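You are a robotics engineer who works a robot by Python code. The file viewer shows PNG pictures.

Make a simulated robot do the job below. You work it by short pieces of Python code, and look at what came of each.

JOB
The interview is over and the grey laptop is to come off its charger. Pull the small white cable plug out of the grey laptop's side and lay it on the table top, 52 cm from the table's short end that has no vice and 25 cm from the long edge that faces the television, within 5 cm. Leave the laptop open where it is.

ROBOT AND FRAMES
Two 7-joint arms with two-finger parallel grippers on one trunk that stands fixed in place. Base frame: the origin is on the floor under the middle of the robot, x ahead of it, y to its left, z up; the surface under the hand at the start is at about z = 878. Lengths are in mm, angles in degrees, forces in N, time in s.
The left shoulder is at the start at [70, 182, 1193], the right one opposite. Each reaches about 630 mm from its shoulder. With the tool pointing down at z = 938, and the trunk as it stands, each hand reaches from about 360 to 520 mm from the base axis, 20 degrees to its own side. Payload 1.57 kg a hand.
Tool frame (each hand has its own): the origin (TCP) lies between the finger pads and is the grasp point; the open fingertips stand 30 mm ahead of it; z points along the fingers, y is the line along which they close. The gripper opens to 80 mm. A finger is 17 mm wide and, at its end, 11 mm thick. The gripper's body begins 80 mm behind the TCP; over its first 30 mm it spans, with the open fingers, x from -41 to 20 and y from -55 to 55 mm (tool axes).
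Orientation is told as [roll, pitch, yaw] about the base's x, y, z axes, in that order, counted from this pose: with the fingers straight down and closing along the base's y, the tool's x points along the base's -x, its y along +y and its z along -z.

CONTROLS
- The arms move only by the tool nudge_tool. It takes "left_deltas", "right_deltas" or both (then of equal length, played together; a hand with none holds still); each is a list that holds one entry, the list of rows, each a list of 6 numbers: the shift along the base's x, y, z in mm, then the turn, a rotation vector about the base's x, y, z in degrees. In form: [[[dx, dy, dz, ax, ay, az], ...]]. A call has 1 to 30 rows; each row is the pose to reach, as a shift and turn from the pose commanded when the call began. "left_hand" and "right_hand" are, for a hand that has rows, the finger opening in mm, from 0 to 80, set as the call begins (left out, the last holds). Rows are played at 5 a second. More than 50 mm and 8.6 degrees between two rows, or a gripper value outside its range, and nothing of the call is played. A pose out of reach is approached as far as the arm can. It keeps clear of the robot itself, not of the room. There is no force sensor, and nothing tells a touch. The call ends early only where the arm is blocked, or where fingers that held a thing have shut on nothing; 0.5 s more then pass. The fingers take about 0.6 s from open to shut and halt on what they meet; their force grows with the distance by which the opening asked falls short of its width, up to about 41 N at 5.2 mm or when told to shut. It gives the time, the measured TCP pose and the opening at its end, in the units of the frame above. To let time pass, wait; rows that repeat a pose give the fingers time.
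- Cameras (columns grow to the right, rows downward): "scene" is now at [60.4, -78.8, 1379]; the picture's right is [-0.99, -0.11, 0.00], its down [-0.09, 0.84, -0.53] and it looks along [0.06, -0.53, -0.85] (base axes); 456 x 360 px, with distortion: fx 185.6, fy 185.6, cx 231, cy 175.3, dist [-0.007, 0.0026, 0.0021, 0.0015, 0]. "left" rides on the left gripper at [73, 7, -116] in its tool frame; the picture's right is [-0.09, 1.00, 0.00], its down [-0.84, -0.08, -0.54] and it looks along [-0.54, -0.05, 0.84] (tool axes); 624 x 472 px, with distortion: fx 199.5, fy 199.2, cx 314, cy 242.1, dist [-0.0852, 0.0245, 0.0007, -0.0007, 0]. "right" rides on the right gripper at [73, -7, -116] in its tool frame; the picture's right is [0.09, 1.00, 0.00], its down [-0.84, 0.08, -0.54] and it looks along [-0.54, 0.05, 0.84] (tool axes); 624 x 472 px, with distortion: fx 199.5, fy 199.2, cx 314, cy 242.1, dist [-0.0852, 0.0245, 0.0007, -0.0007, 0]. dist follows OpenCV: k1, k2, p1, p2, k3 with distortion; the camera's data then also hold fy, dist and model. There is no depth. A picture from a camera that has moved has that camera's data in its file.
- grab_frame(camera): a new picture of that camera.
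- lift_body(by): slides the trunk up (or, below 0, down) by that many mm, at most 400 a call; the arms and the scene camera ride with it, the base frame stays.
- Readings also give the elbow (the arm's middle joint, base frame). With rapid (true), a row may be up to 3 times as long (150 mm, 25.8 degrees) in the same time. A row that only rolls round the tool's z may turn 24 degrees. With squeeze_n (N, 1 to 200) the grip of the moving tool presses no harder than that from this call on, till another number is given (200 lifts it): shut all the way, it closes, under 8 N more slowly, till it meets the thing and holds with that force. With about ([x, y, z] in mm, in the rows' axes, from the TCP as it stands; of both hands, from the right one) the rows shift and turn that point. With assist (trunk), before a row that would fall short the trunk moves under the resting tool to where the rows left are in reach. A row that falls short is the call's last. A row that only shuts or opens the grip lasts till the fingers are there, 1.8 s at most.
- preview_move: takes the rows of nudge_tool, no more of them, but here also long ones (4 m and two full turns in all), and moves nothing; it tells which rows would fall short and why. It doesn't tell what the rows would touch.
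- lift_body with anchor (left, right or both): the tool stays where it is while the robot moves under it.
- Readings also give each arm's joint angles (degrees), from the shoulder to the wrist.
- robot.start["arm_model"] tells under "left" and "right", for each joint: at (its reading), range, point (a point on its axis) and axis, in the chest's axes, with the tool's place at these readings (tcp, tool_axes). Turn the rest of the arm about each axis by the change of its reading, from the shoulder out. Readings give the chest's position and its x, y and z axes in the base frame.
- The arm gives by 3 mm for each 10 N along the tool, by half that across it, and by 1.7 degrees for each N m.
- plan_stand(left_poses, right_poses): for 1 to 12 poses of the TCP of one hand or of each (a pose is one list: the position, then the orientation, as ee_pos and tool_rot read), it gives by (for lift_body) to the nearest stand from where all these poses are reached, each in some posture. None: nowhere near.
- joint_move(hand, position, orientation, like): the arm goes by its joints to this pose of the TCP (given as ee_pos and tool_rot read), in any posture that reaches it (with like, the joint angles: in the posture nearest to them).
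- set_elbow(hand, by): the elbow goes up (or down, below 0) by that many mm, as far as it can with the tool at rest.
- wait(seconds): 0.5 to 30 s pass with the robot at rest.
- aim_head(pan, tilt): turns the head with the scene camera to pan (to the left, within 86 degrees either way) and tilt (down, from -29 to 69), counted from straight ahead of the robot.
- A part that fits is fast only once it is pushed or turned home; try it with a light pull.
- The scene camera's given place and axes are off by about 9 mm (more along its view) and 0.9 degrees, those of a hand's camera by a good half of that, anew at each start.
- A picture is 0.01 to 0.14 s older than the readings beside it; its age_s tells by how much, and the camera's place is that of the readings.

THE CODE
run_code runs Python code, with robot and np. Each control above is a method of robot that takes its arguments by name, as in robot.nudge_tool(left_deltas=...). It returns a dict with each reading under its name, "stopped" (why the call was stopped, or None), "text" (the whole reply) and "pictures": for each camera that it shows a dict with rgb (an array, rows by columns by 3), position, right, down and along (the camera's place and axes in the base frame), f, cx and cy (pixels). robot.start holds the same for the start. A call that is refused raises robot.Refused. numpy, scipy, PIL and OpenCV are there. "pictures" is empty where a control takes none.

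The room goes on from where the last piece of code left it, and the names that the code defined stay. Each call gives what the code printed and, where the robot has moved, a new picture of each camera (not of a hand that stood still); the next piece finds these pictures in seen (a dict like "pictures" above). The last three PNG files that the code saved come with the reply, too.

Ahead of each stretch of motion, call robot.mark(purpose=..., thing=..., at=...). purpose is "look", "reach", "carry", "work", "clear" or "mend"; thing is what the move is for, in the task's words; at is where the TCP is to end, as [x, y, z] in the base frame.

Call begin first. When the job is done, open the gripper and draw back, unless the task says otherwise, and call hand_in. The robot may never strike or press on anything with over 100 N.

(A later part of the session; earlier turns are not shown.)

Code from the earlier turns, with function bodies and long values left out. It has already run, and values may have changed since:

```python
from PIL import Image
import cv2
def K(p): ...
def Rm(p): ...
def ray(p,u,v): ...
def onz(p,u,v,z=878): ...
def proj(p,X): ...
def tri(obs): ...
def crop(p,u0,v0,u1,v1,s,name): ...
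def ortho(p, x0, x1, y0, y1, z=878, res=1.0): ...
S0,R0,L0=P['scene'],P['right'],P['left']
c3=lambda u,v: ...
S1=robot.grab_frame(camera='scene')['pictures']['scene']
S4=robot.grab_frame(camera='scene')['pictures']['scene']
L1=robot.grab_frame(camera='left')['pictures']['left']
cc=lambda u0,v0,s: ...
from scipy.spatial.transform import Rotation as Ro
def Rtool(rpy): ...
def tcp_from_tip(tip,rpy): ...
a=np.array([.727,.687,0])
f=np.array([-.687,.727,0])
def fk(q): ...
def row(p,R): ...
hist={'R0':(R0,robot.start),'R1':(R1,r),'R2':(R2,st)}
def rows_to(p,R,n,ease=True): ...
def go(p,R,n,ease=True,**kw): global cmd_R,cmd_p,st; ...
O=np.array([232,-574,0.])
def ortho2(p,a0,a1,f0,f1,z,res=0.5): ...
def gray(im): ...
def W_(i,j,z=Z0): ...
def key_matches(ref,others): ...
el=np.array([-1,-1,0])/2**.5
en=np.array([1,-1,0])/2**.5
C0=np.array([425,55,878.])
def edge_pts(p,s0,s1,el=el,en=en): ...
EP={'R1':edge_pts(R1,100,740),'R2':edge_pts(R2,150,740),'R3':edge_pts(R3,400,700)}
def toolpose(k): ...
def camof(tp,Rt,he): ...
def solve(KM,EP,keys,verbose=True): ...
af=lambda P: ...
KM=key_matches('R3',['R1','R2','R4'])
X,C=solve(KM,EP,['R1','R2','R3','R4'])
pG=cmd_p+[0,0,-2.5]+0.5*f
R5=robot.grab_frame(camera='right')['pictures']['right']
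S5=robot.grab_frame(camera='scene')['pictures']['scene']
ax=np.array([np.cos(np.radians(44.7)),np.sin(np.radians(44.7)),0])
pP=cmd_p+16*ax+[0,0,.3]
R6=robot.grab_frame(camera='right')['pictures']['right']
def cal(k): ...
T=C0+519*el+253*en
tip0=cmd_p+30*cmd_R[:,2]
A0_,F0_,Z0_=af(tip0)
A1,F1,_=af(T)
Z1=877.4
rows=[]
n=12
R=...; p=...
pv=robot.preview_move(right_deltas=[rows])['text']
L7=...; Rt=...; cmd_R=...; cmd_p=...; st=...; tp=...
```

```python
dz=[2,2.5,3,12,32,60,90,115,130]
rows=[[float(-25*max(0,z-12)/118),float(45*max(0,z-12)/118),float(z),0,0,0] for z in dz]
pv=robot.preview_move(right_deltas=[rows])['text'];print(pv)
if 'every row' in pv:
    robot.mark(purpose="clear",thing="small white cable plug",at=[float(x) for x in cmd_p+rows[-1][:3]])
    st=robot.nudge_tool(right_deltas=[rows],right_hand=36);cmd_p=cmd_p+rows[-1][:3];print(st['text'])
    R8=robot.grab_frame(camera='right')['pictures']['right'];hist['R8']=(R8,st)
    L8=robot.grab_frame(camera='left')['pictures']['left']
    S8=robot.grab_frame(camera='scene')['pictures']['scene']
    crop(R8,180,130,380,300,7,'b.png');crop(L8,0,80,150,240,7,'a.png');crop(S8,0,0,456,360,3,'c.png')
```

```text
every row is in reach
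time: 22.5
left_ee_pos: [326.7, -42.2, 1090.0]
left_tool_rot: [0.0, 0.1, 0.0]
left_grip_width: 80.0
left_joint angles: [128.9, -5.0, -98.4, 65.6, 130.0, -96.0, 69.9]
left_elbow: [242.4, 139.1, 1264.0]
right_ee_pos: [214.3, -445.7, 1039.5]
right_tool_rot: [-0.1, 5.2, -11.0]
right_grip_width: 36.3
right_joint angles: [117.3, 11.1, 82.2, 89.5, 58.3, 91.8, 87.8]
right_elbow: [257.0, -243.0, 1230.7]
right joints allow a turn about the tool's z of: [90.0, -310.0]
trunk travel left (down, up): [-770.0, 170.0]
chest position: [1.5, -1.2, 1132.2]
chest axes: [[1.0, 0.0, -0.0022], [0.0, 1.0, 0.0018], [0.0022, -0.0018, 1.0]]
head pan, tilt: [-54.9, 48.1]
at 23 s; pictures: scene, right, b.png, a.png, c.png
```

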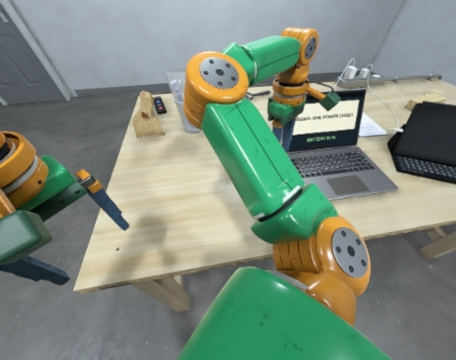

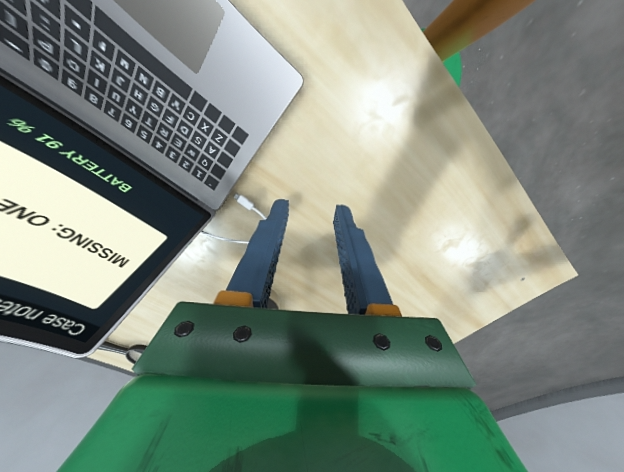

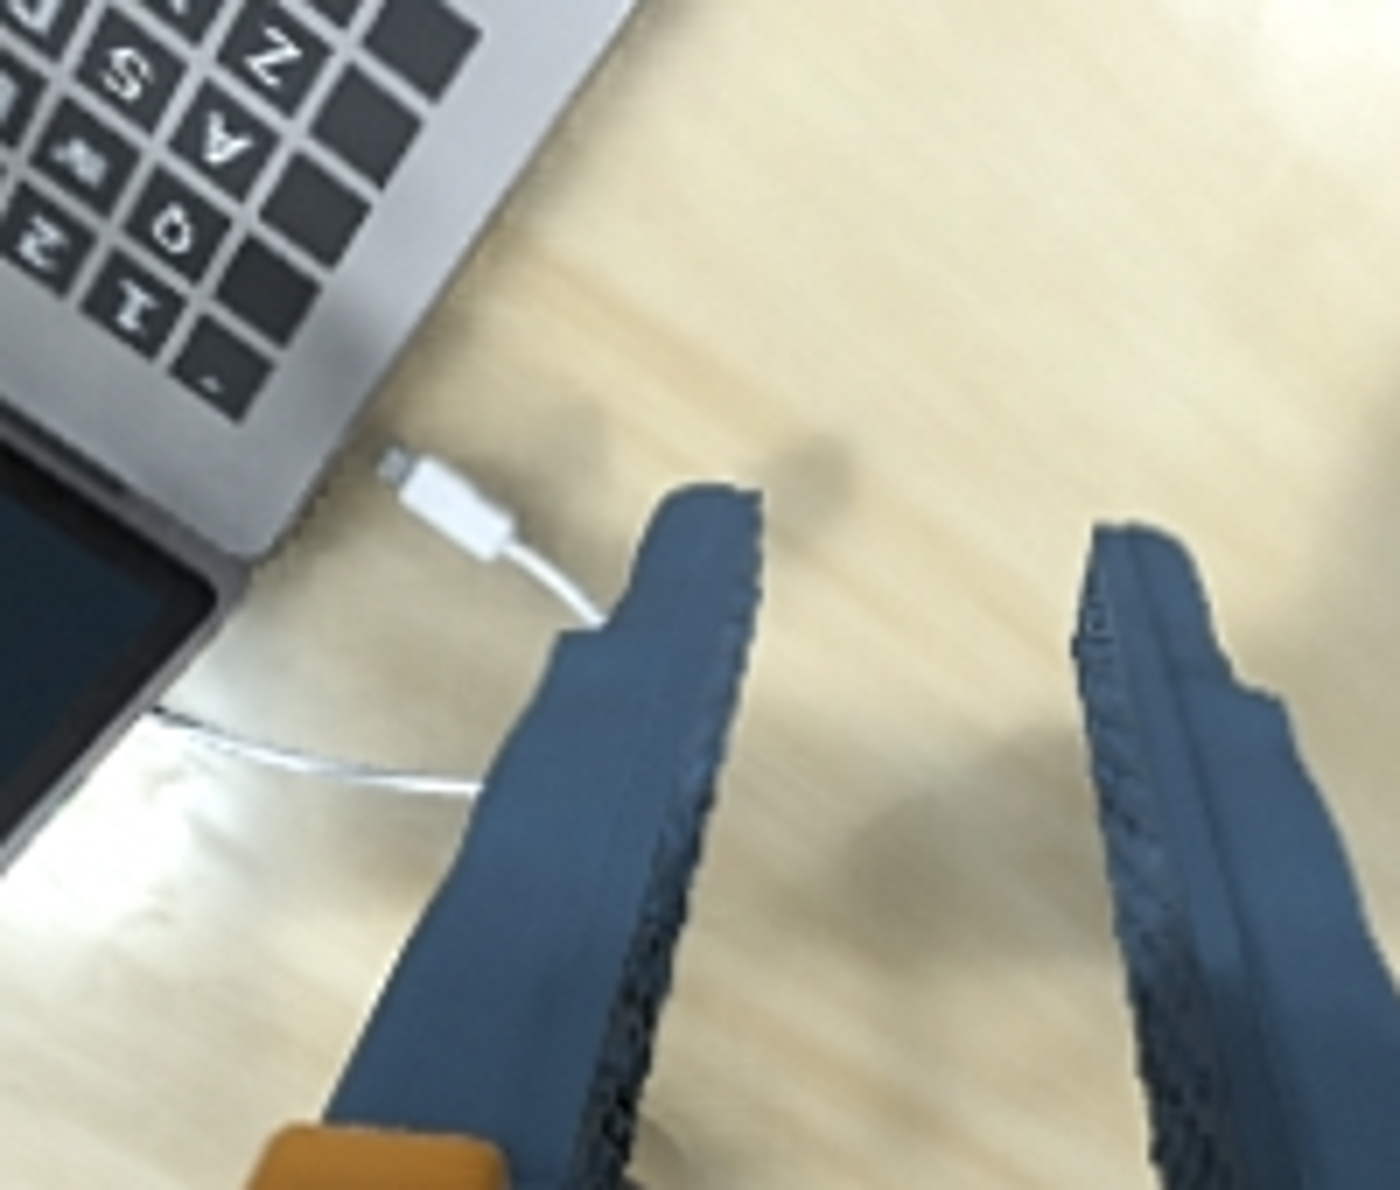

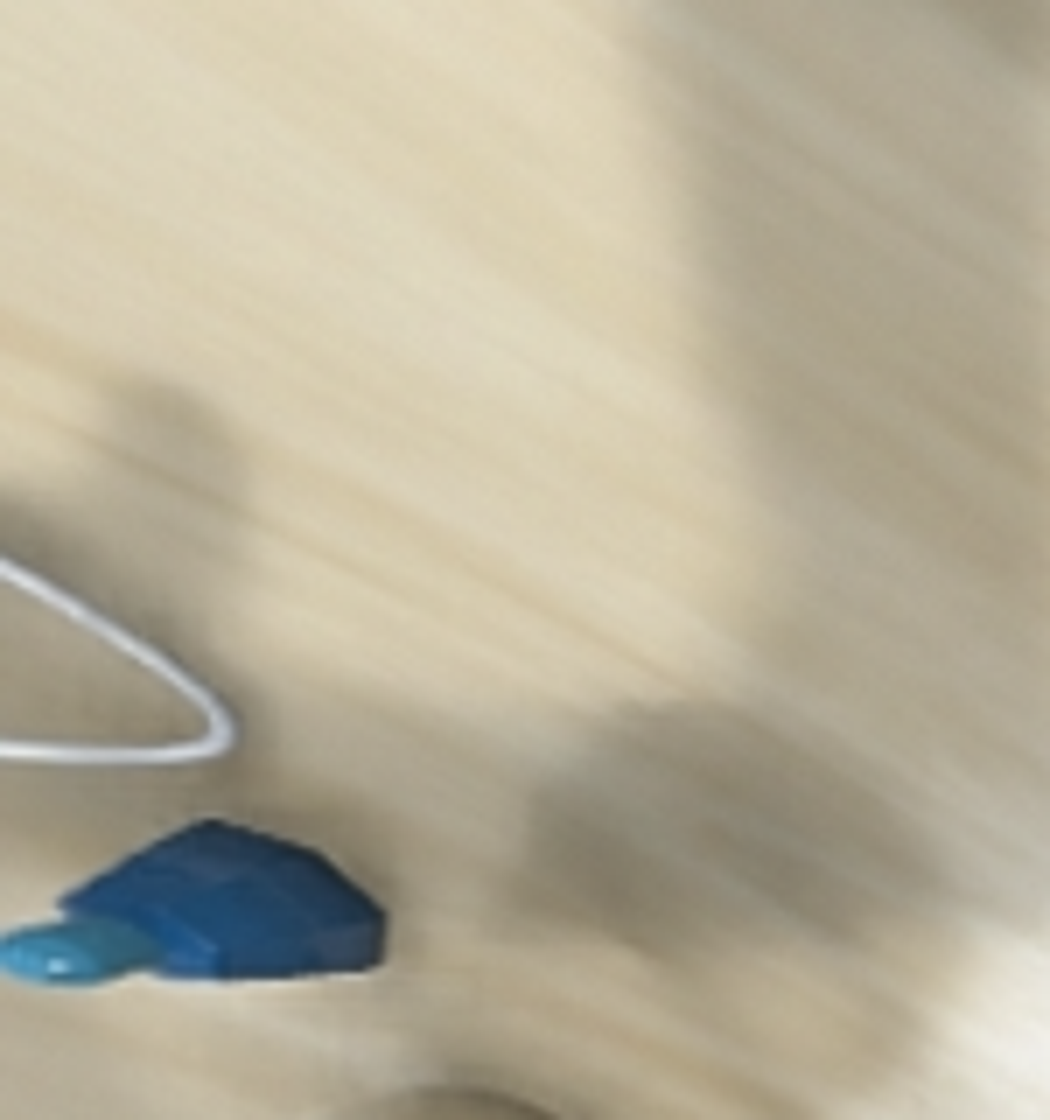

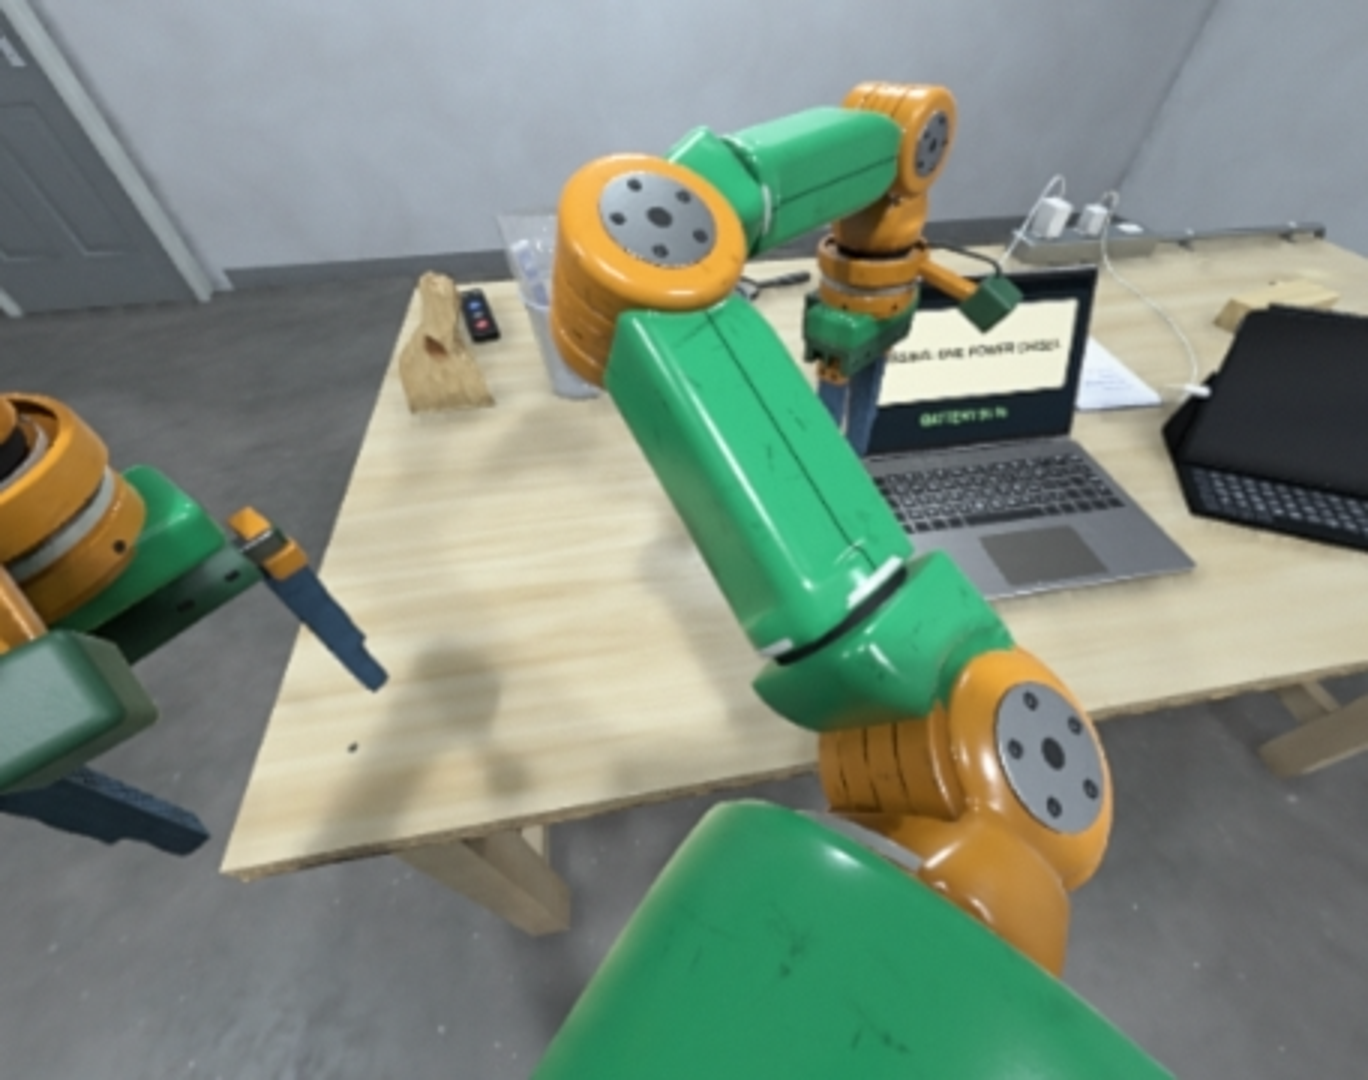

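```python
b7=cc(180,130,7);c8=cal('R8')
for z in (883,890):
    cs=[onz(c8,*b7(*uv),z) for uv in ((425,452),(396,494),(484,562),(516,522))]
    cen=np.mean(cs,0);d=(cs[2]+cs[3]-cs[0]-cs[1])/2
    print(z,cen,af(cen),'yaw',np.degrees(np.arctan2(d[1],d[0])),'len',np.linalg.norm(d),'w',np.linalg.norm(cs[0]-cs[1]),'off',np.linalg.norm((cen-T)[:2]),(cen-C0)@el,(cen-C0)@en)
ims=[ortho2(p,-40,140,-110,110,881,.4) for p in (C['R2'],cal('R7'),c8,L1,L7,L8)]
for im in ims: cv2.circle(im,(int((F1+110)/.4),int((A1+40)/.4)),125,(255,0,0),1)
Image.fromarray(np.vstack([np.hstack(ims[:3]),np.hstack(ims[3:])])).save('a.png')
crop(S8,300,40,456,160,8,'b.png')
print('charger',onz(S8,*c3(1052,240),915),af(onz(S8,*c3(1052,240),915)),af(onz(S4,*c3(950,325),880)),af(onz(S4,*c3(985,298),880)),af(onz(S0,*c3(652,155),880)))
```

```text
883 [ 232.7 -545.3  883. ] [ 20.3  20.4 883. ] yaw 42.56021856696543 len 22.370404683772374 w 11.545701843743483 off 54.557728610370624 560.42750472361 288.5008113076041
890 [ 230.8 -542.6  890. ] [ 20.7  23.6 890. ] yaw 42.56021856696557 len 21.811070021646557 w 11.257020823839463 off 52.0969349714118 559.8898237426278 285.2817742342693
charger [  183.6 -1359.6   915. ] [-574.9 -537.9  915. ] [-353.1 -425.6  880. ] [-468.7 -516.   880. ] [-406.2 -467.5  880. ]
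at 23 s; pictures: a.png, b.png
```

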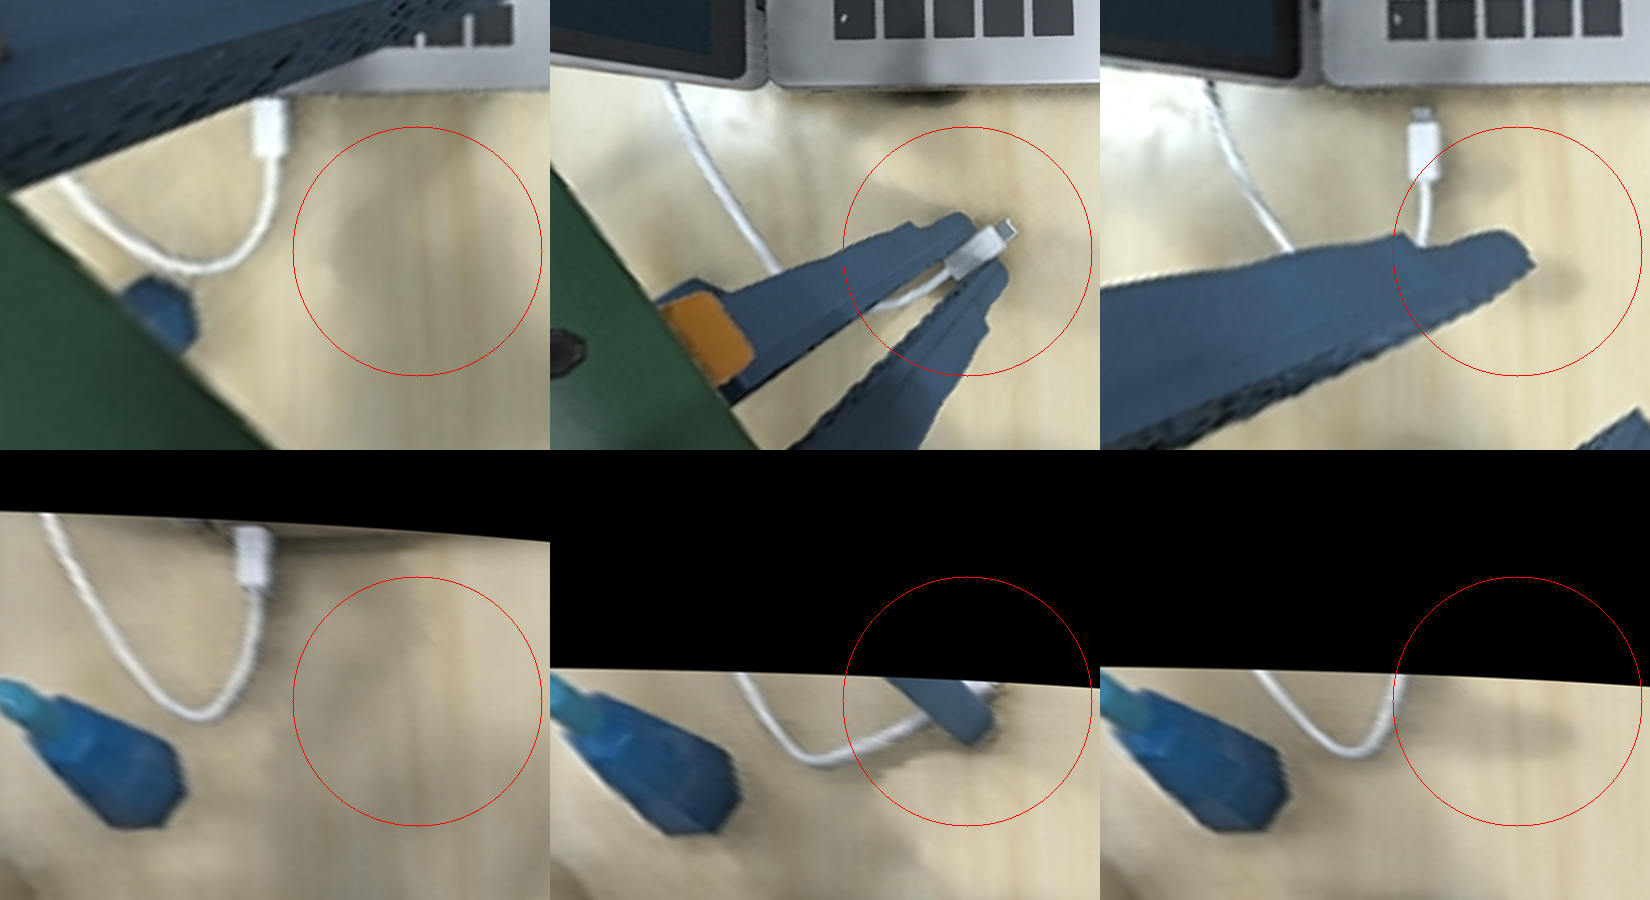

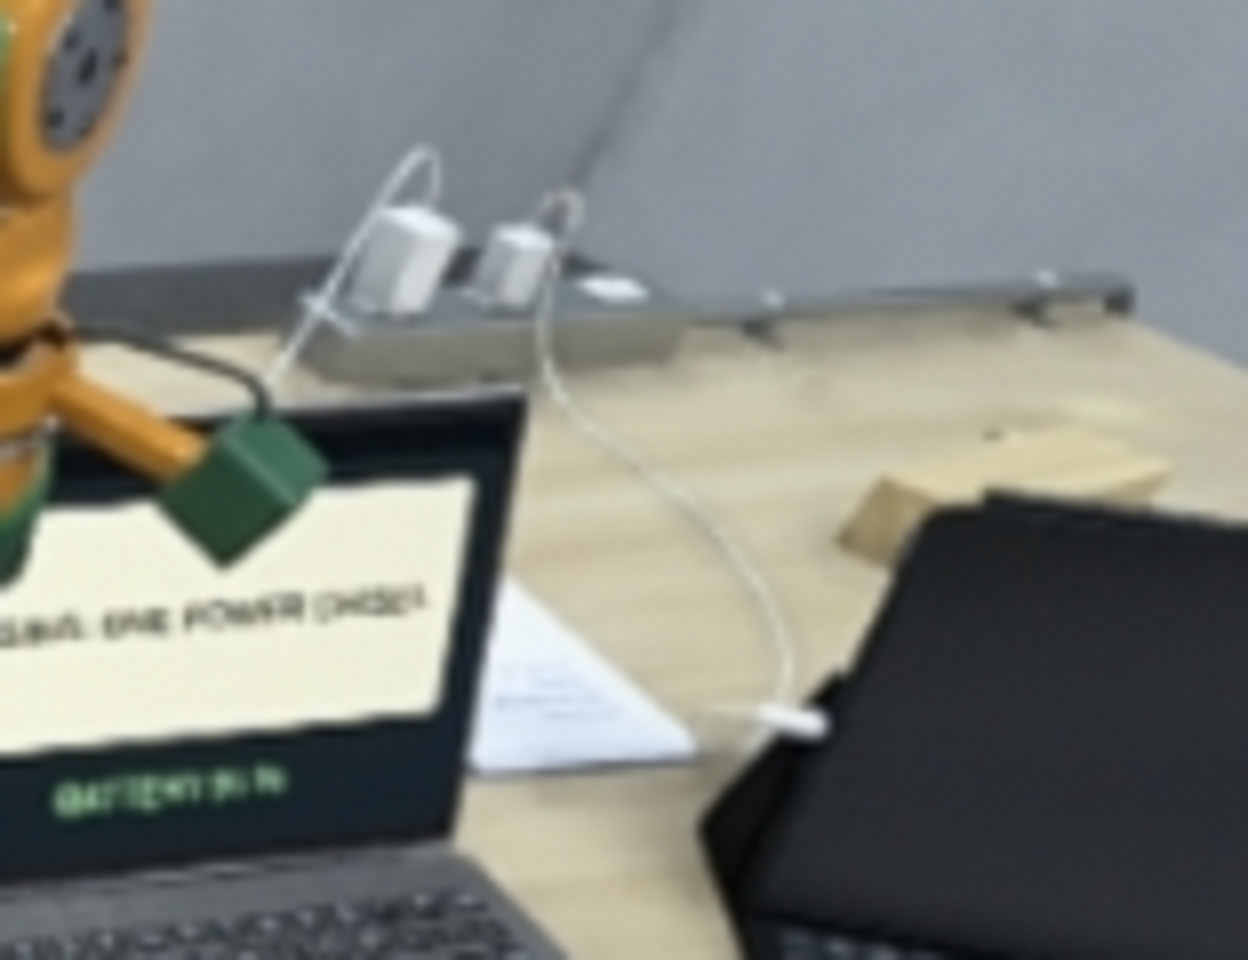

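```python
def cr(p,u0,v0,u1,v1,s): return np.array(Image.fromarray(p['rgb']).crop((u0,v0,u1,v1)).resize(((u1-u0)*s,(v1-v0)*s),Image.BICUBIC))
Image.fromarray(np.hstack([cr(S5,310,50,390,110,10),cr(S8,310,50,390,110,10)])).save('a.png')
ims=[ortho2(p,-700,200,-700,200,880,1.5) for p in (S0,S4,S1,L1,c8,C['R3'])]
Image.fromarray(np.vstack([np.hstack(ims[:3]),np.hstack(ims[3:])])).save('b.png')
```

```text
at 23 s; pictures: a.png, b.png
```

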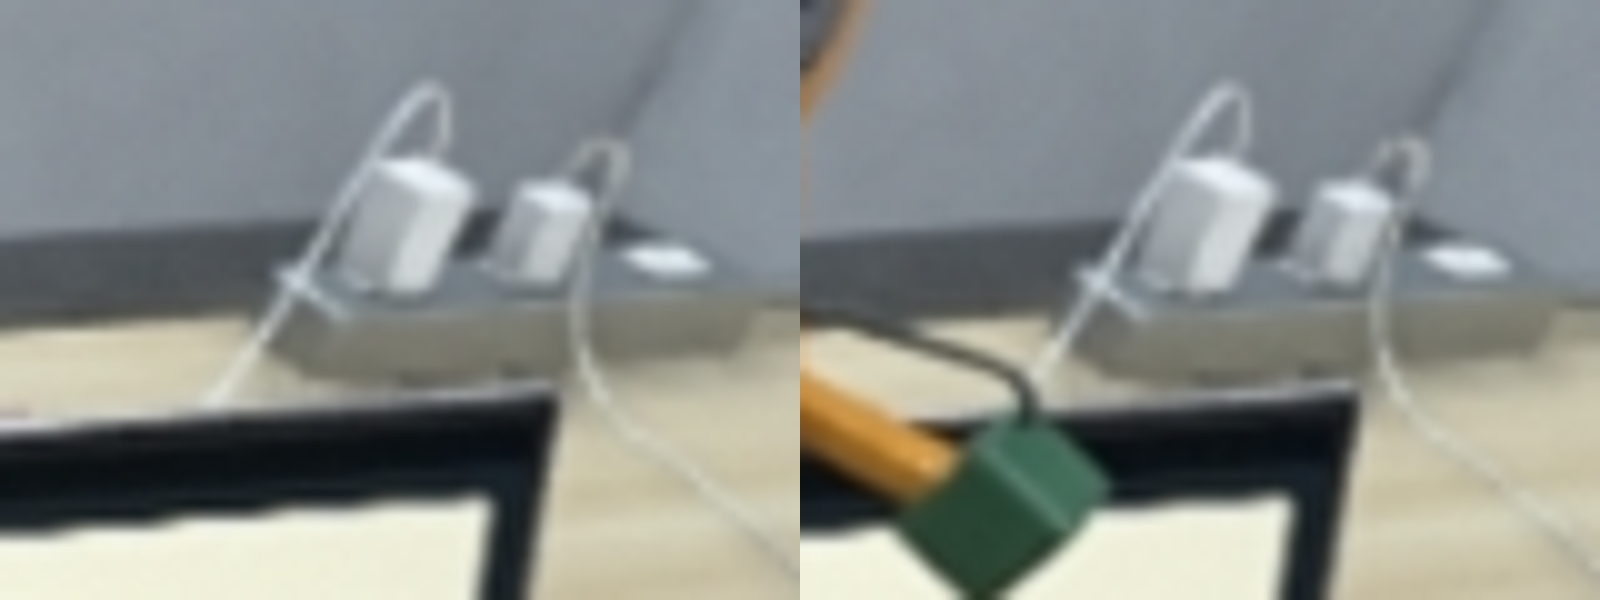

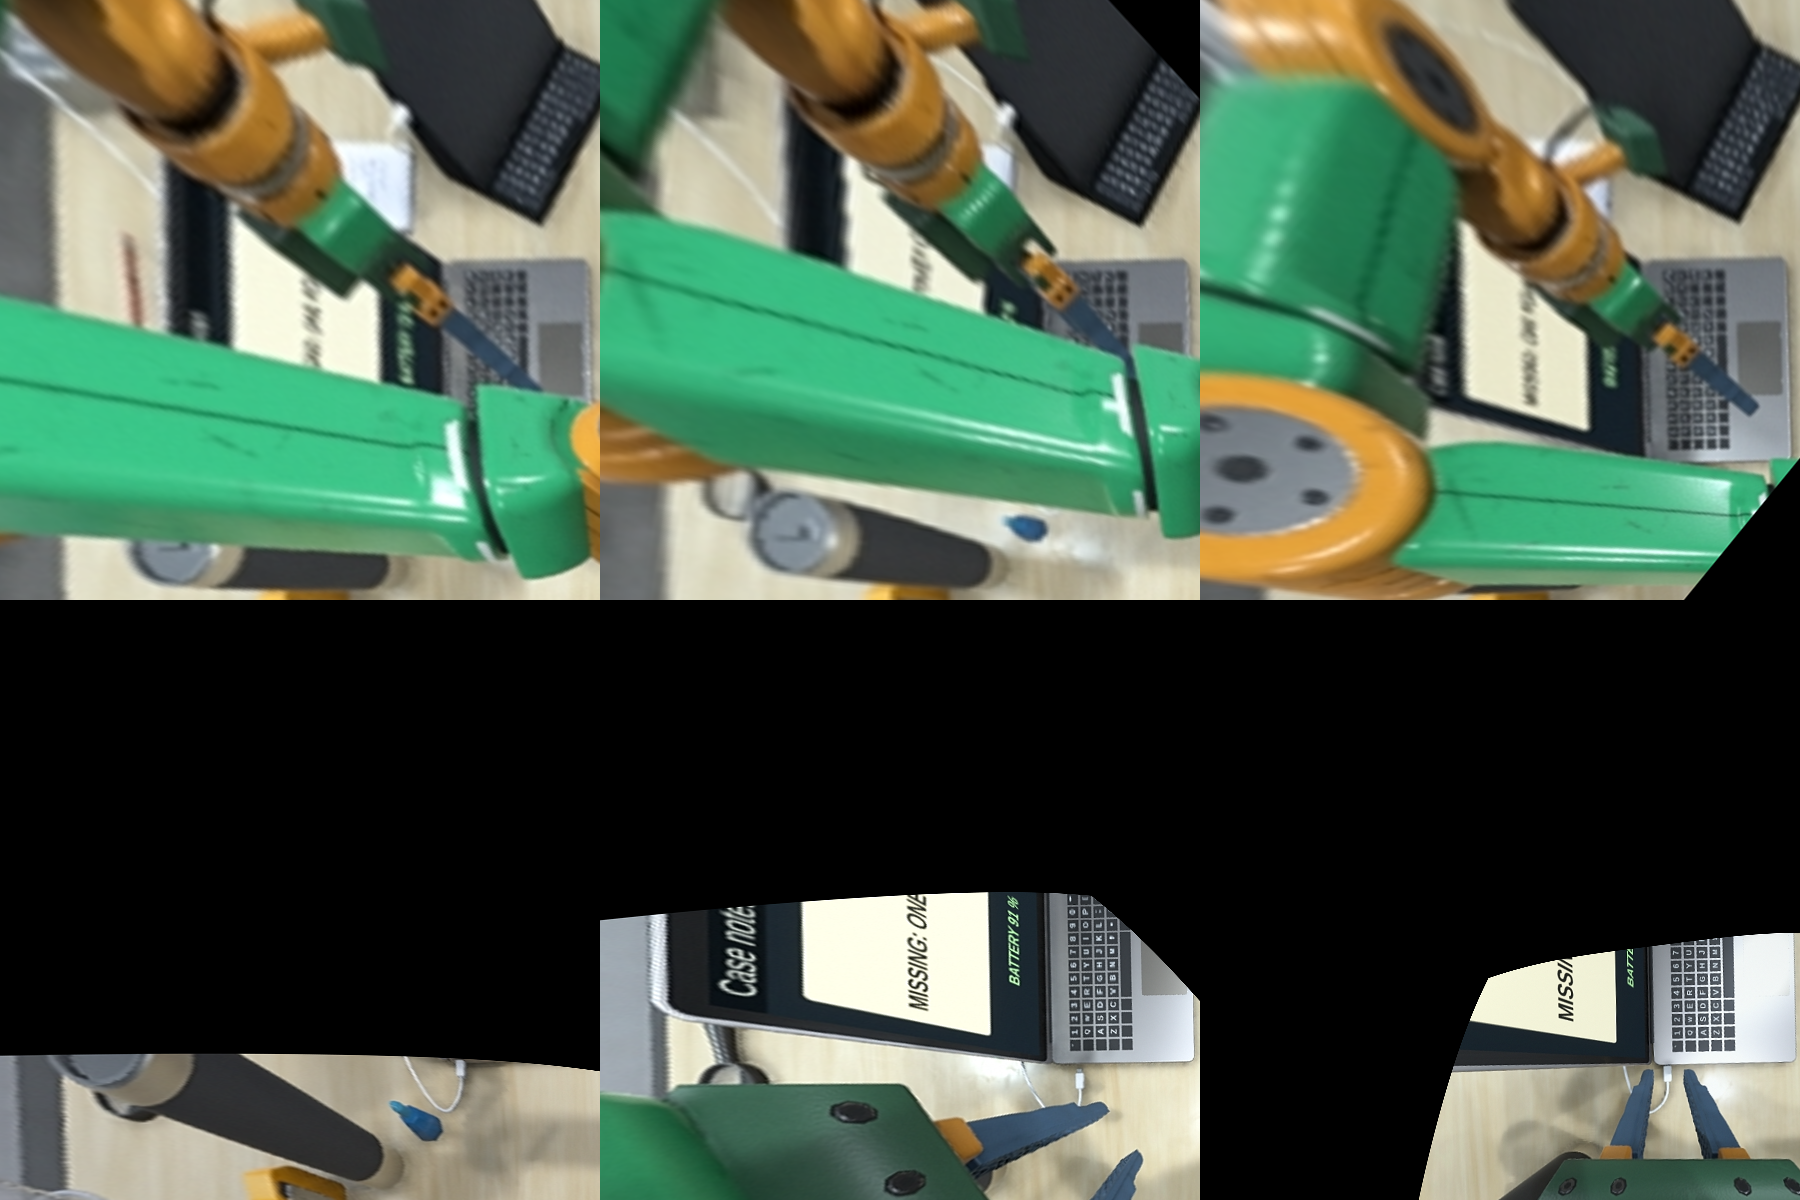

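```python
KM1=KM
Z0=884
KM2=key_matches('R8',['R7','R6']);print(len(KM2),sum(len(o) for _,o in KM2))
EP['R8']=edge_pts(R8,40,520);print(np.array([(onz(c8,*uv)-C0)@en for uv in EP['R8']]))
keys=['R1','R2','R3','R4','R6','R7','R8']
X,C=solve(KM1+KM2,EP,keys)
for i,k in enumerate(keys):
    tp,Rt=toolpose(k);tp=tp+X[14+6*i:17+6*i];print(k,tp,af(tp+30*Rt[:,2]))
print('cmd',cmd_p)
c8=C['R8']
cs=[onz(c8,*b7(*uv),882) for uv in ((425,452),(396,494),(484,562),(516,522))];print(af(np.mean(cs,0)))
Image.fromarray(np.hstack([ortho2(C[k],-80,70,-60,190,X[6]-1,.33) for k in ('R3','R8')])).save('a.png')
Image.fromarray(ortho2(c8,-15,60,-20,60,882,.08)).save('b.png')
```

```text
23 46
[2.2 1.8 1.8 2.  1.7 1.5 1.9 1.9 1.7 1.5 1.7 1.5 1.7 1.7 1.7 1.7 1.7 1.7
 1.7 1.5 1.5 1.7 1.7 1.5 1.6 1.6 1.4 1.4 1.4 1.4 1.2 1.4]
he [-4.48, 1.63, -2.85, 0.91, -0.38, 0.49] [0.8, 0.32, 1.41, 0.09, 0.09, 0.14]
zd,zt,e0,e1,gap,hw,tz,fx [888.2 877.6   1.5   1.4   1.    7.9  29.8  -0.4] [1.3 1.5 1.4 1.1 0.3 0.2 0.7 0.5] rms 0.33398832694370867
[[-0.4, 0.06, 0.3, 0.0, 0.02, 0.03], [-0.16, 0.25, 0.07, 0.02, 0.02, 0.03], [0.22, -0.29, -0.94, 0.02, -0.03, -0.01], [-0.14, 0.49, 0.6, -0.01, 0.04, -0.02], [-0.0, -0.0, 0.0, -0.0, 0.0, -0.0], [-0.04, -0.05, 0.31, -0.01, 0.01, 0.01], [0.6, -0.45, -0.65, -0.04, -0.05, -0.01]]
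R1 [  76.3 -467.2 1068.1] [ -39.9  184.7 1038.1]
R2 [  75.9 -466.9 1009.3] [-40.  185.1 979.3]
R3 [ 245.4 -560.4  965.1] [  8.9   0.7 936.9]
R4 [ 243.9 -562.2  911.1] [ 10.6   0.3 881.8]
R6 [ 254.6 -548.9  908.5] [ 27.4   2.6 879.2]
R7 [ 239.8 -489.5  910.6] [ 62.   58.3 880.7]
R8 [ 214.6 -446.  1037.9] [  73.7  107.1 1008. ]
cmd [ 214.5 -446.3 1037.3]
[ 21.   18.6 882. ]
at 23 s; pictures: a.png, b.png
```

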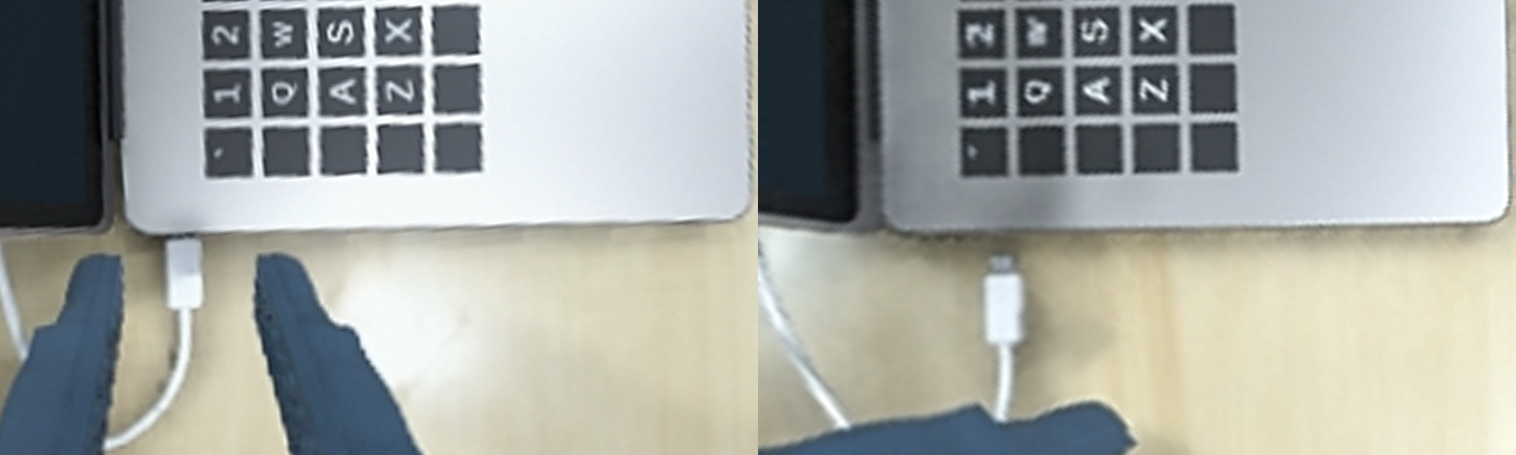

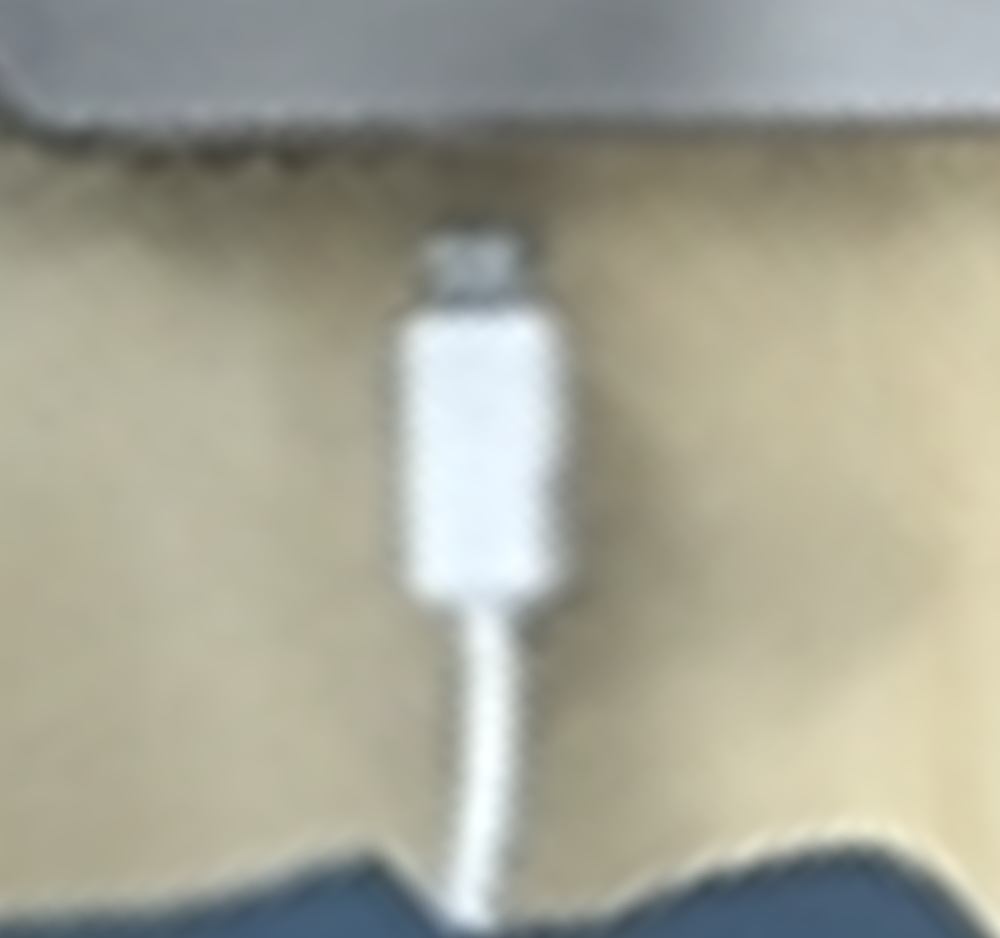

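```python
def play(way,**kw):
    """way: list of (a,f,tipz,pitch,yaw)"""
    global cmd_p,cmd_R,st
    rows=[]
    for A_,F_,Z_,pi_,yw in way:
        rpy=[0,pi_,yw];p=tcp_from_tip(O+A_*a+F_*f+[0,0,Z_],rpy);R=Rtool(rpy)
        rows.append([float(x) for x in np.r_[p-cmd_p,Ro.from_matrix(R@cmd_R.T).as_rotvec(degrees=True)]])
    pv=robot.preview_move(right_deltas=[rows])['text']
    assert 'every row' in pv,pv
    mk=kw.pop('mark');robot.mark(purpose=mk[0],thing=mk[1],at=[float(x) for x in p])
    st=robot.nudge_tool(right_deltas=[rows],**kw);cmd_p,cmd_R=p,R
    print('cmd',p,st['stopped'],{k:st[k] for k in('time','right_ee_pos','right_tool_rot','right_grip_width')})
def snap(k):
    hist[k]=(robot.grab_frame(camera='right')['pictures']['right'],st)
    tp,Rt=toolpose(k);print(k,'tip',af(tp+30*Rt[:,2]));return hist[k][0]
t0=af(cmd_p+30*cmd_R[:,2]);way=[];n=13
for i in range(1,n+1):
    s=i/n;h=min(1,s/.75);e=.5*h+.5*h*h*(3-2*h);ez=.15*s+.85*s*s*(3-2*s)
    way.append((t0[0]+(21.3-t0[0])*e,t0[1]+(18.6-t0[1])*e,t0[2]+(878.0-t0[2])*ez,5,-10.7+(44+10.7)*e))
play(way,mark=("mend","small white cable plug, which sprang back"),right_hand=26)
R9=snap('R9');crop(R9,250,160,380,270,10,'b.png')
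```

```text
cmd [ 236.6 -544.   907.9] None {'time': 25.6, 'right_ee_pos': [236.5, -543.7, 908.4], 'right_tool_rot': [0.1, 4.9, 44.0], 'right_grip_width': 26.4}
R9 tip [ 21.9  19.  878.4]
at 26 s; pictures: scene, right, b.png
```

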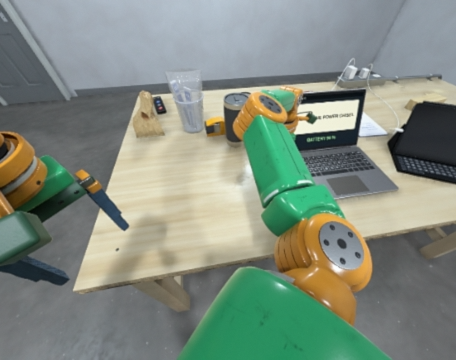

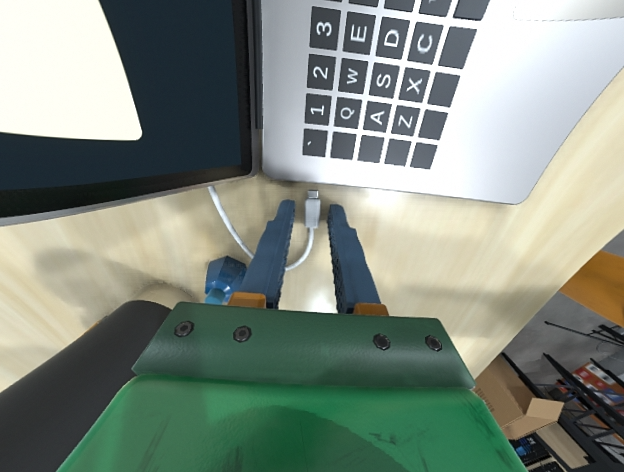

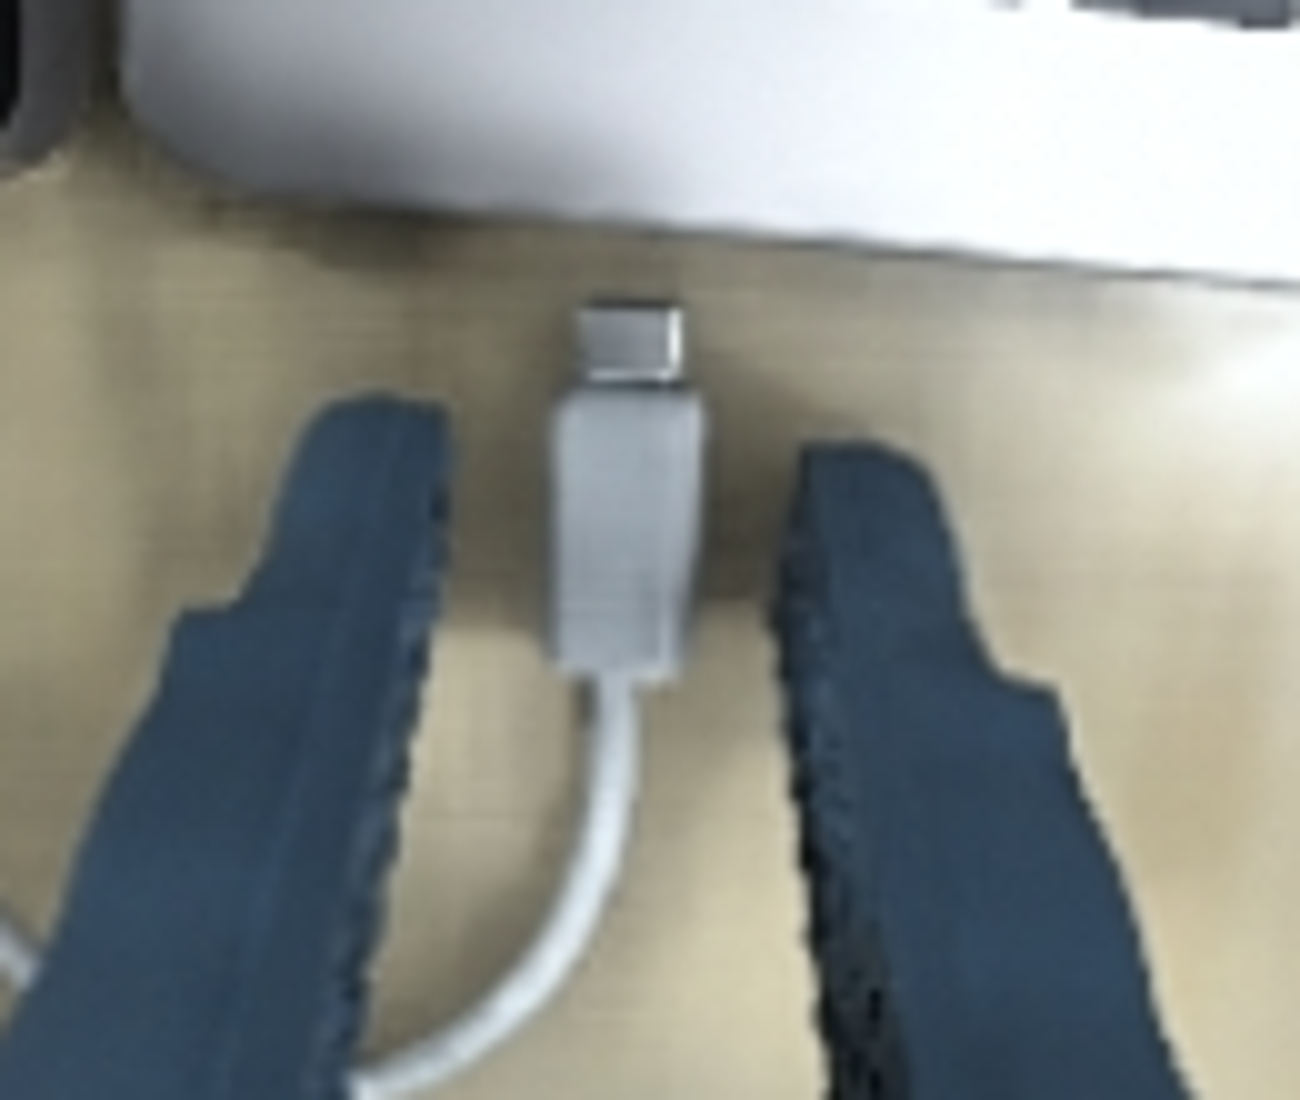

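```python
play([(21.3,18.6,878.0,5,44)],mark=("mend","small white cable plug"),right_hand=0,squeeze_n=15)
if 7<st['right_grip_width']<14:
    way=[];n=9
    for i in range(1,n+1):
        s=i/n;sm=s*s*(3-2*s);sf=.6*sm+.4*(1-(1-s)**2);sa=.7*sm+.3*s*s
        way.append((21.3+(64-21.3)*sa,18.6+(61-18.6)*sf,878+1*s+10*np.sin(np.pi*s)**.8 if i<n else 879,5,44))
    play(way,mark=("carry","small white cable plug, to its spot on the table top"))
    R10=snap('R10');L10=robot.grab_frame(camera='left')['pictures']['left'];S10=robot.grab_frame(camera='scene')['pictures']['scene']
    ims=[ortho2(p,-60,160,-130,110,881,.4) for p in (cal('R9'),cal('R10'),L10)]
    for im in ims: cv2.circle(im,(int((F1+130)/.4),int((A1+60)/.4)),125,(255,0,0),1)
    Image.fromarray(np.hstack(ims)).save('a.png')
    Image.fromarray(np.hstack([cr(S5,310,50,390,110,10),cr(S10,310,50,390,110,10)])).save('b.png')
    crop(L10,0,80,150,240,7,'c.png')
```

```text
cmd [ 236.6 -544.   907.9] None {'time': 27.1, 'right_ee_pos': [236.8, -544.0, 908.3], 'right_tool_rot': [0.2, 4.9, 44.0], 'right_grip_width': 11.3}
cmd [ 238.5 -483.9  908.9] None {'time': 29.3, 'right_ee_pos': [238.4, -483.8, 908.8], 'right_tool_rot': [0.1, 5.0, 44.0], 'right_grip_width': 11.3}
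R10 tip [ 64.5  61.3 878.9]
at 29 s; pictures: scene, right, a.png, b.png, c.png
```

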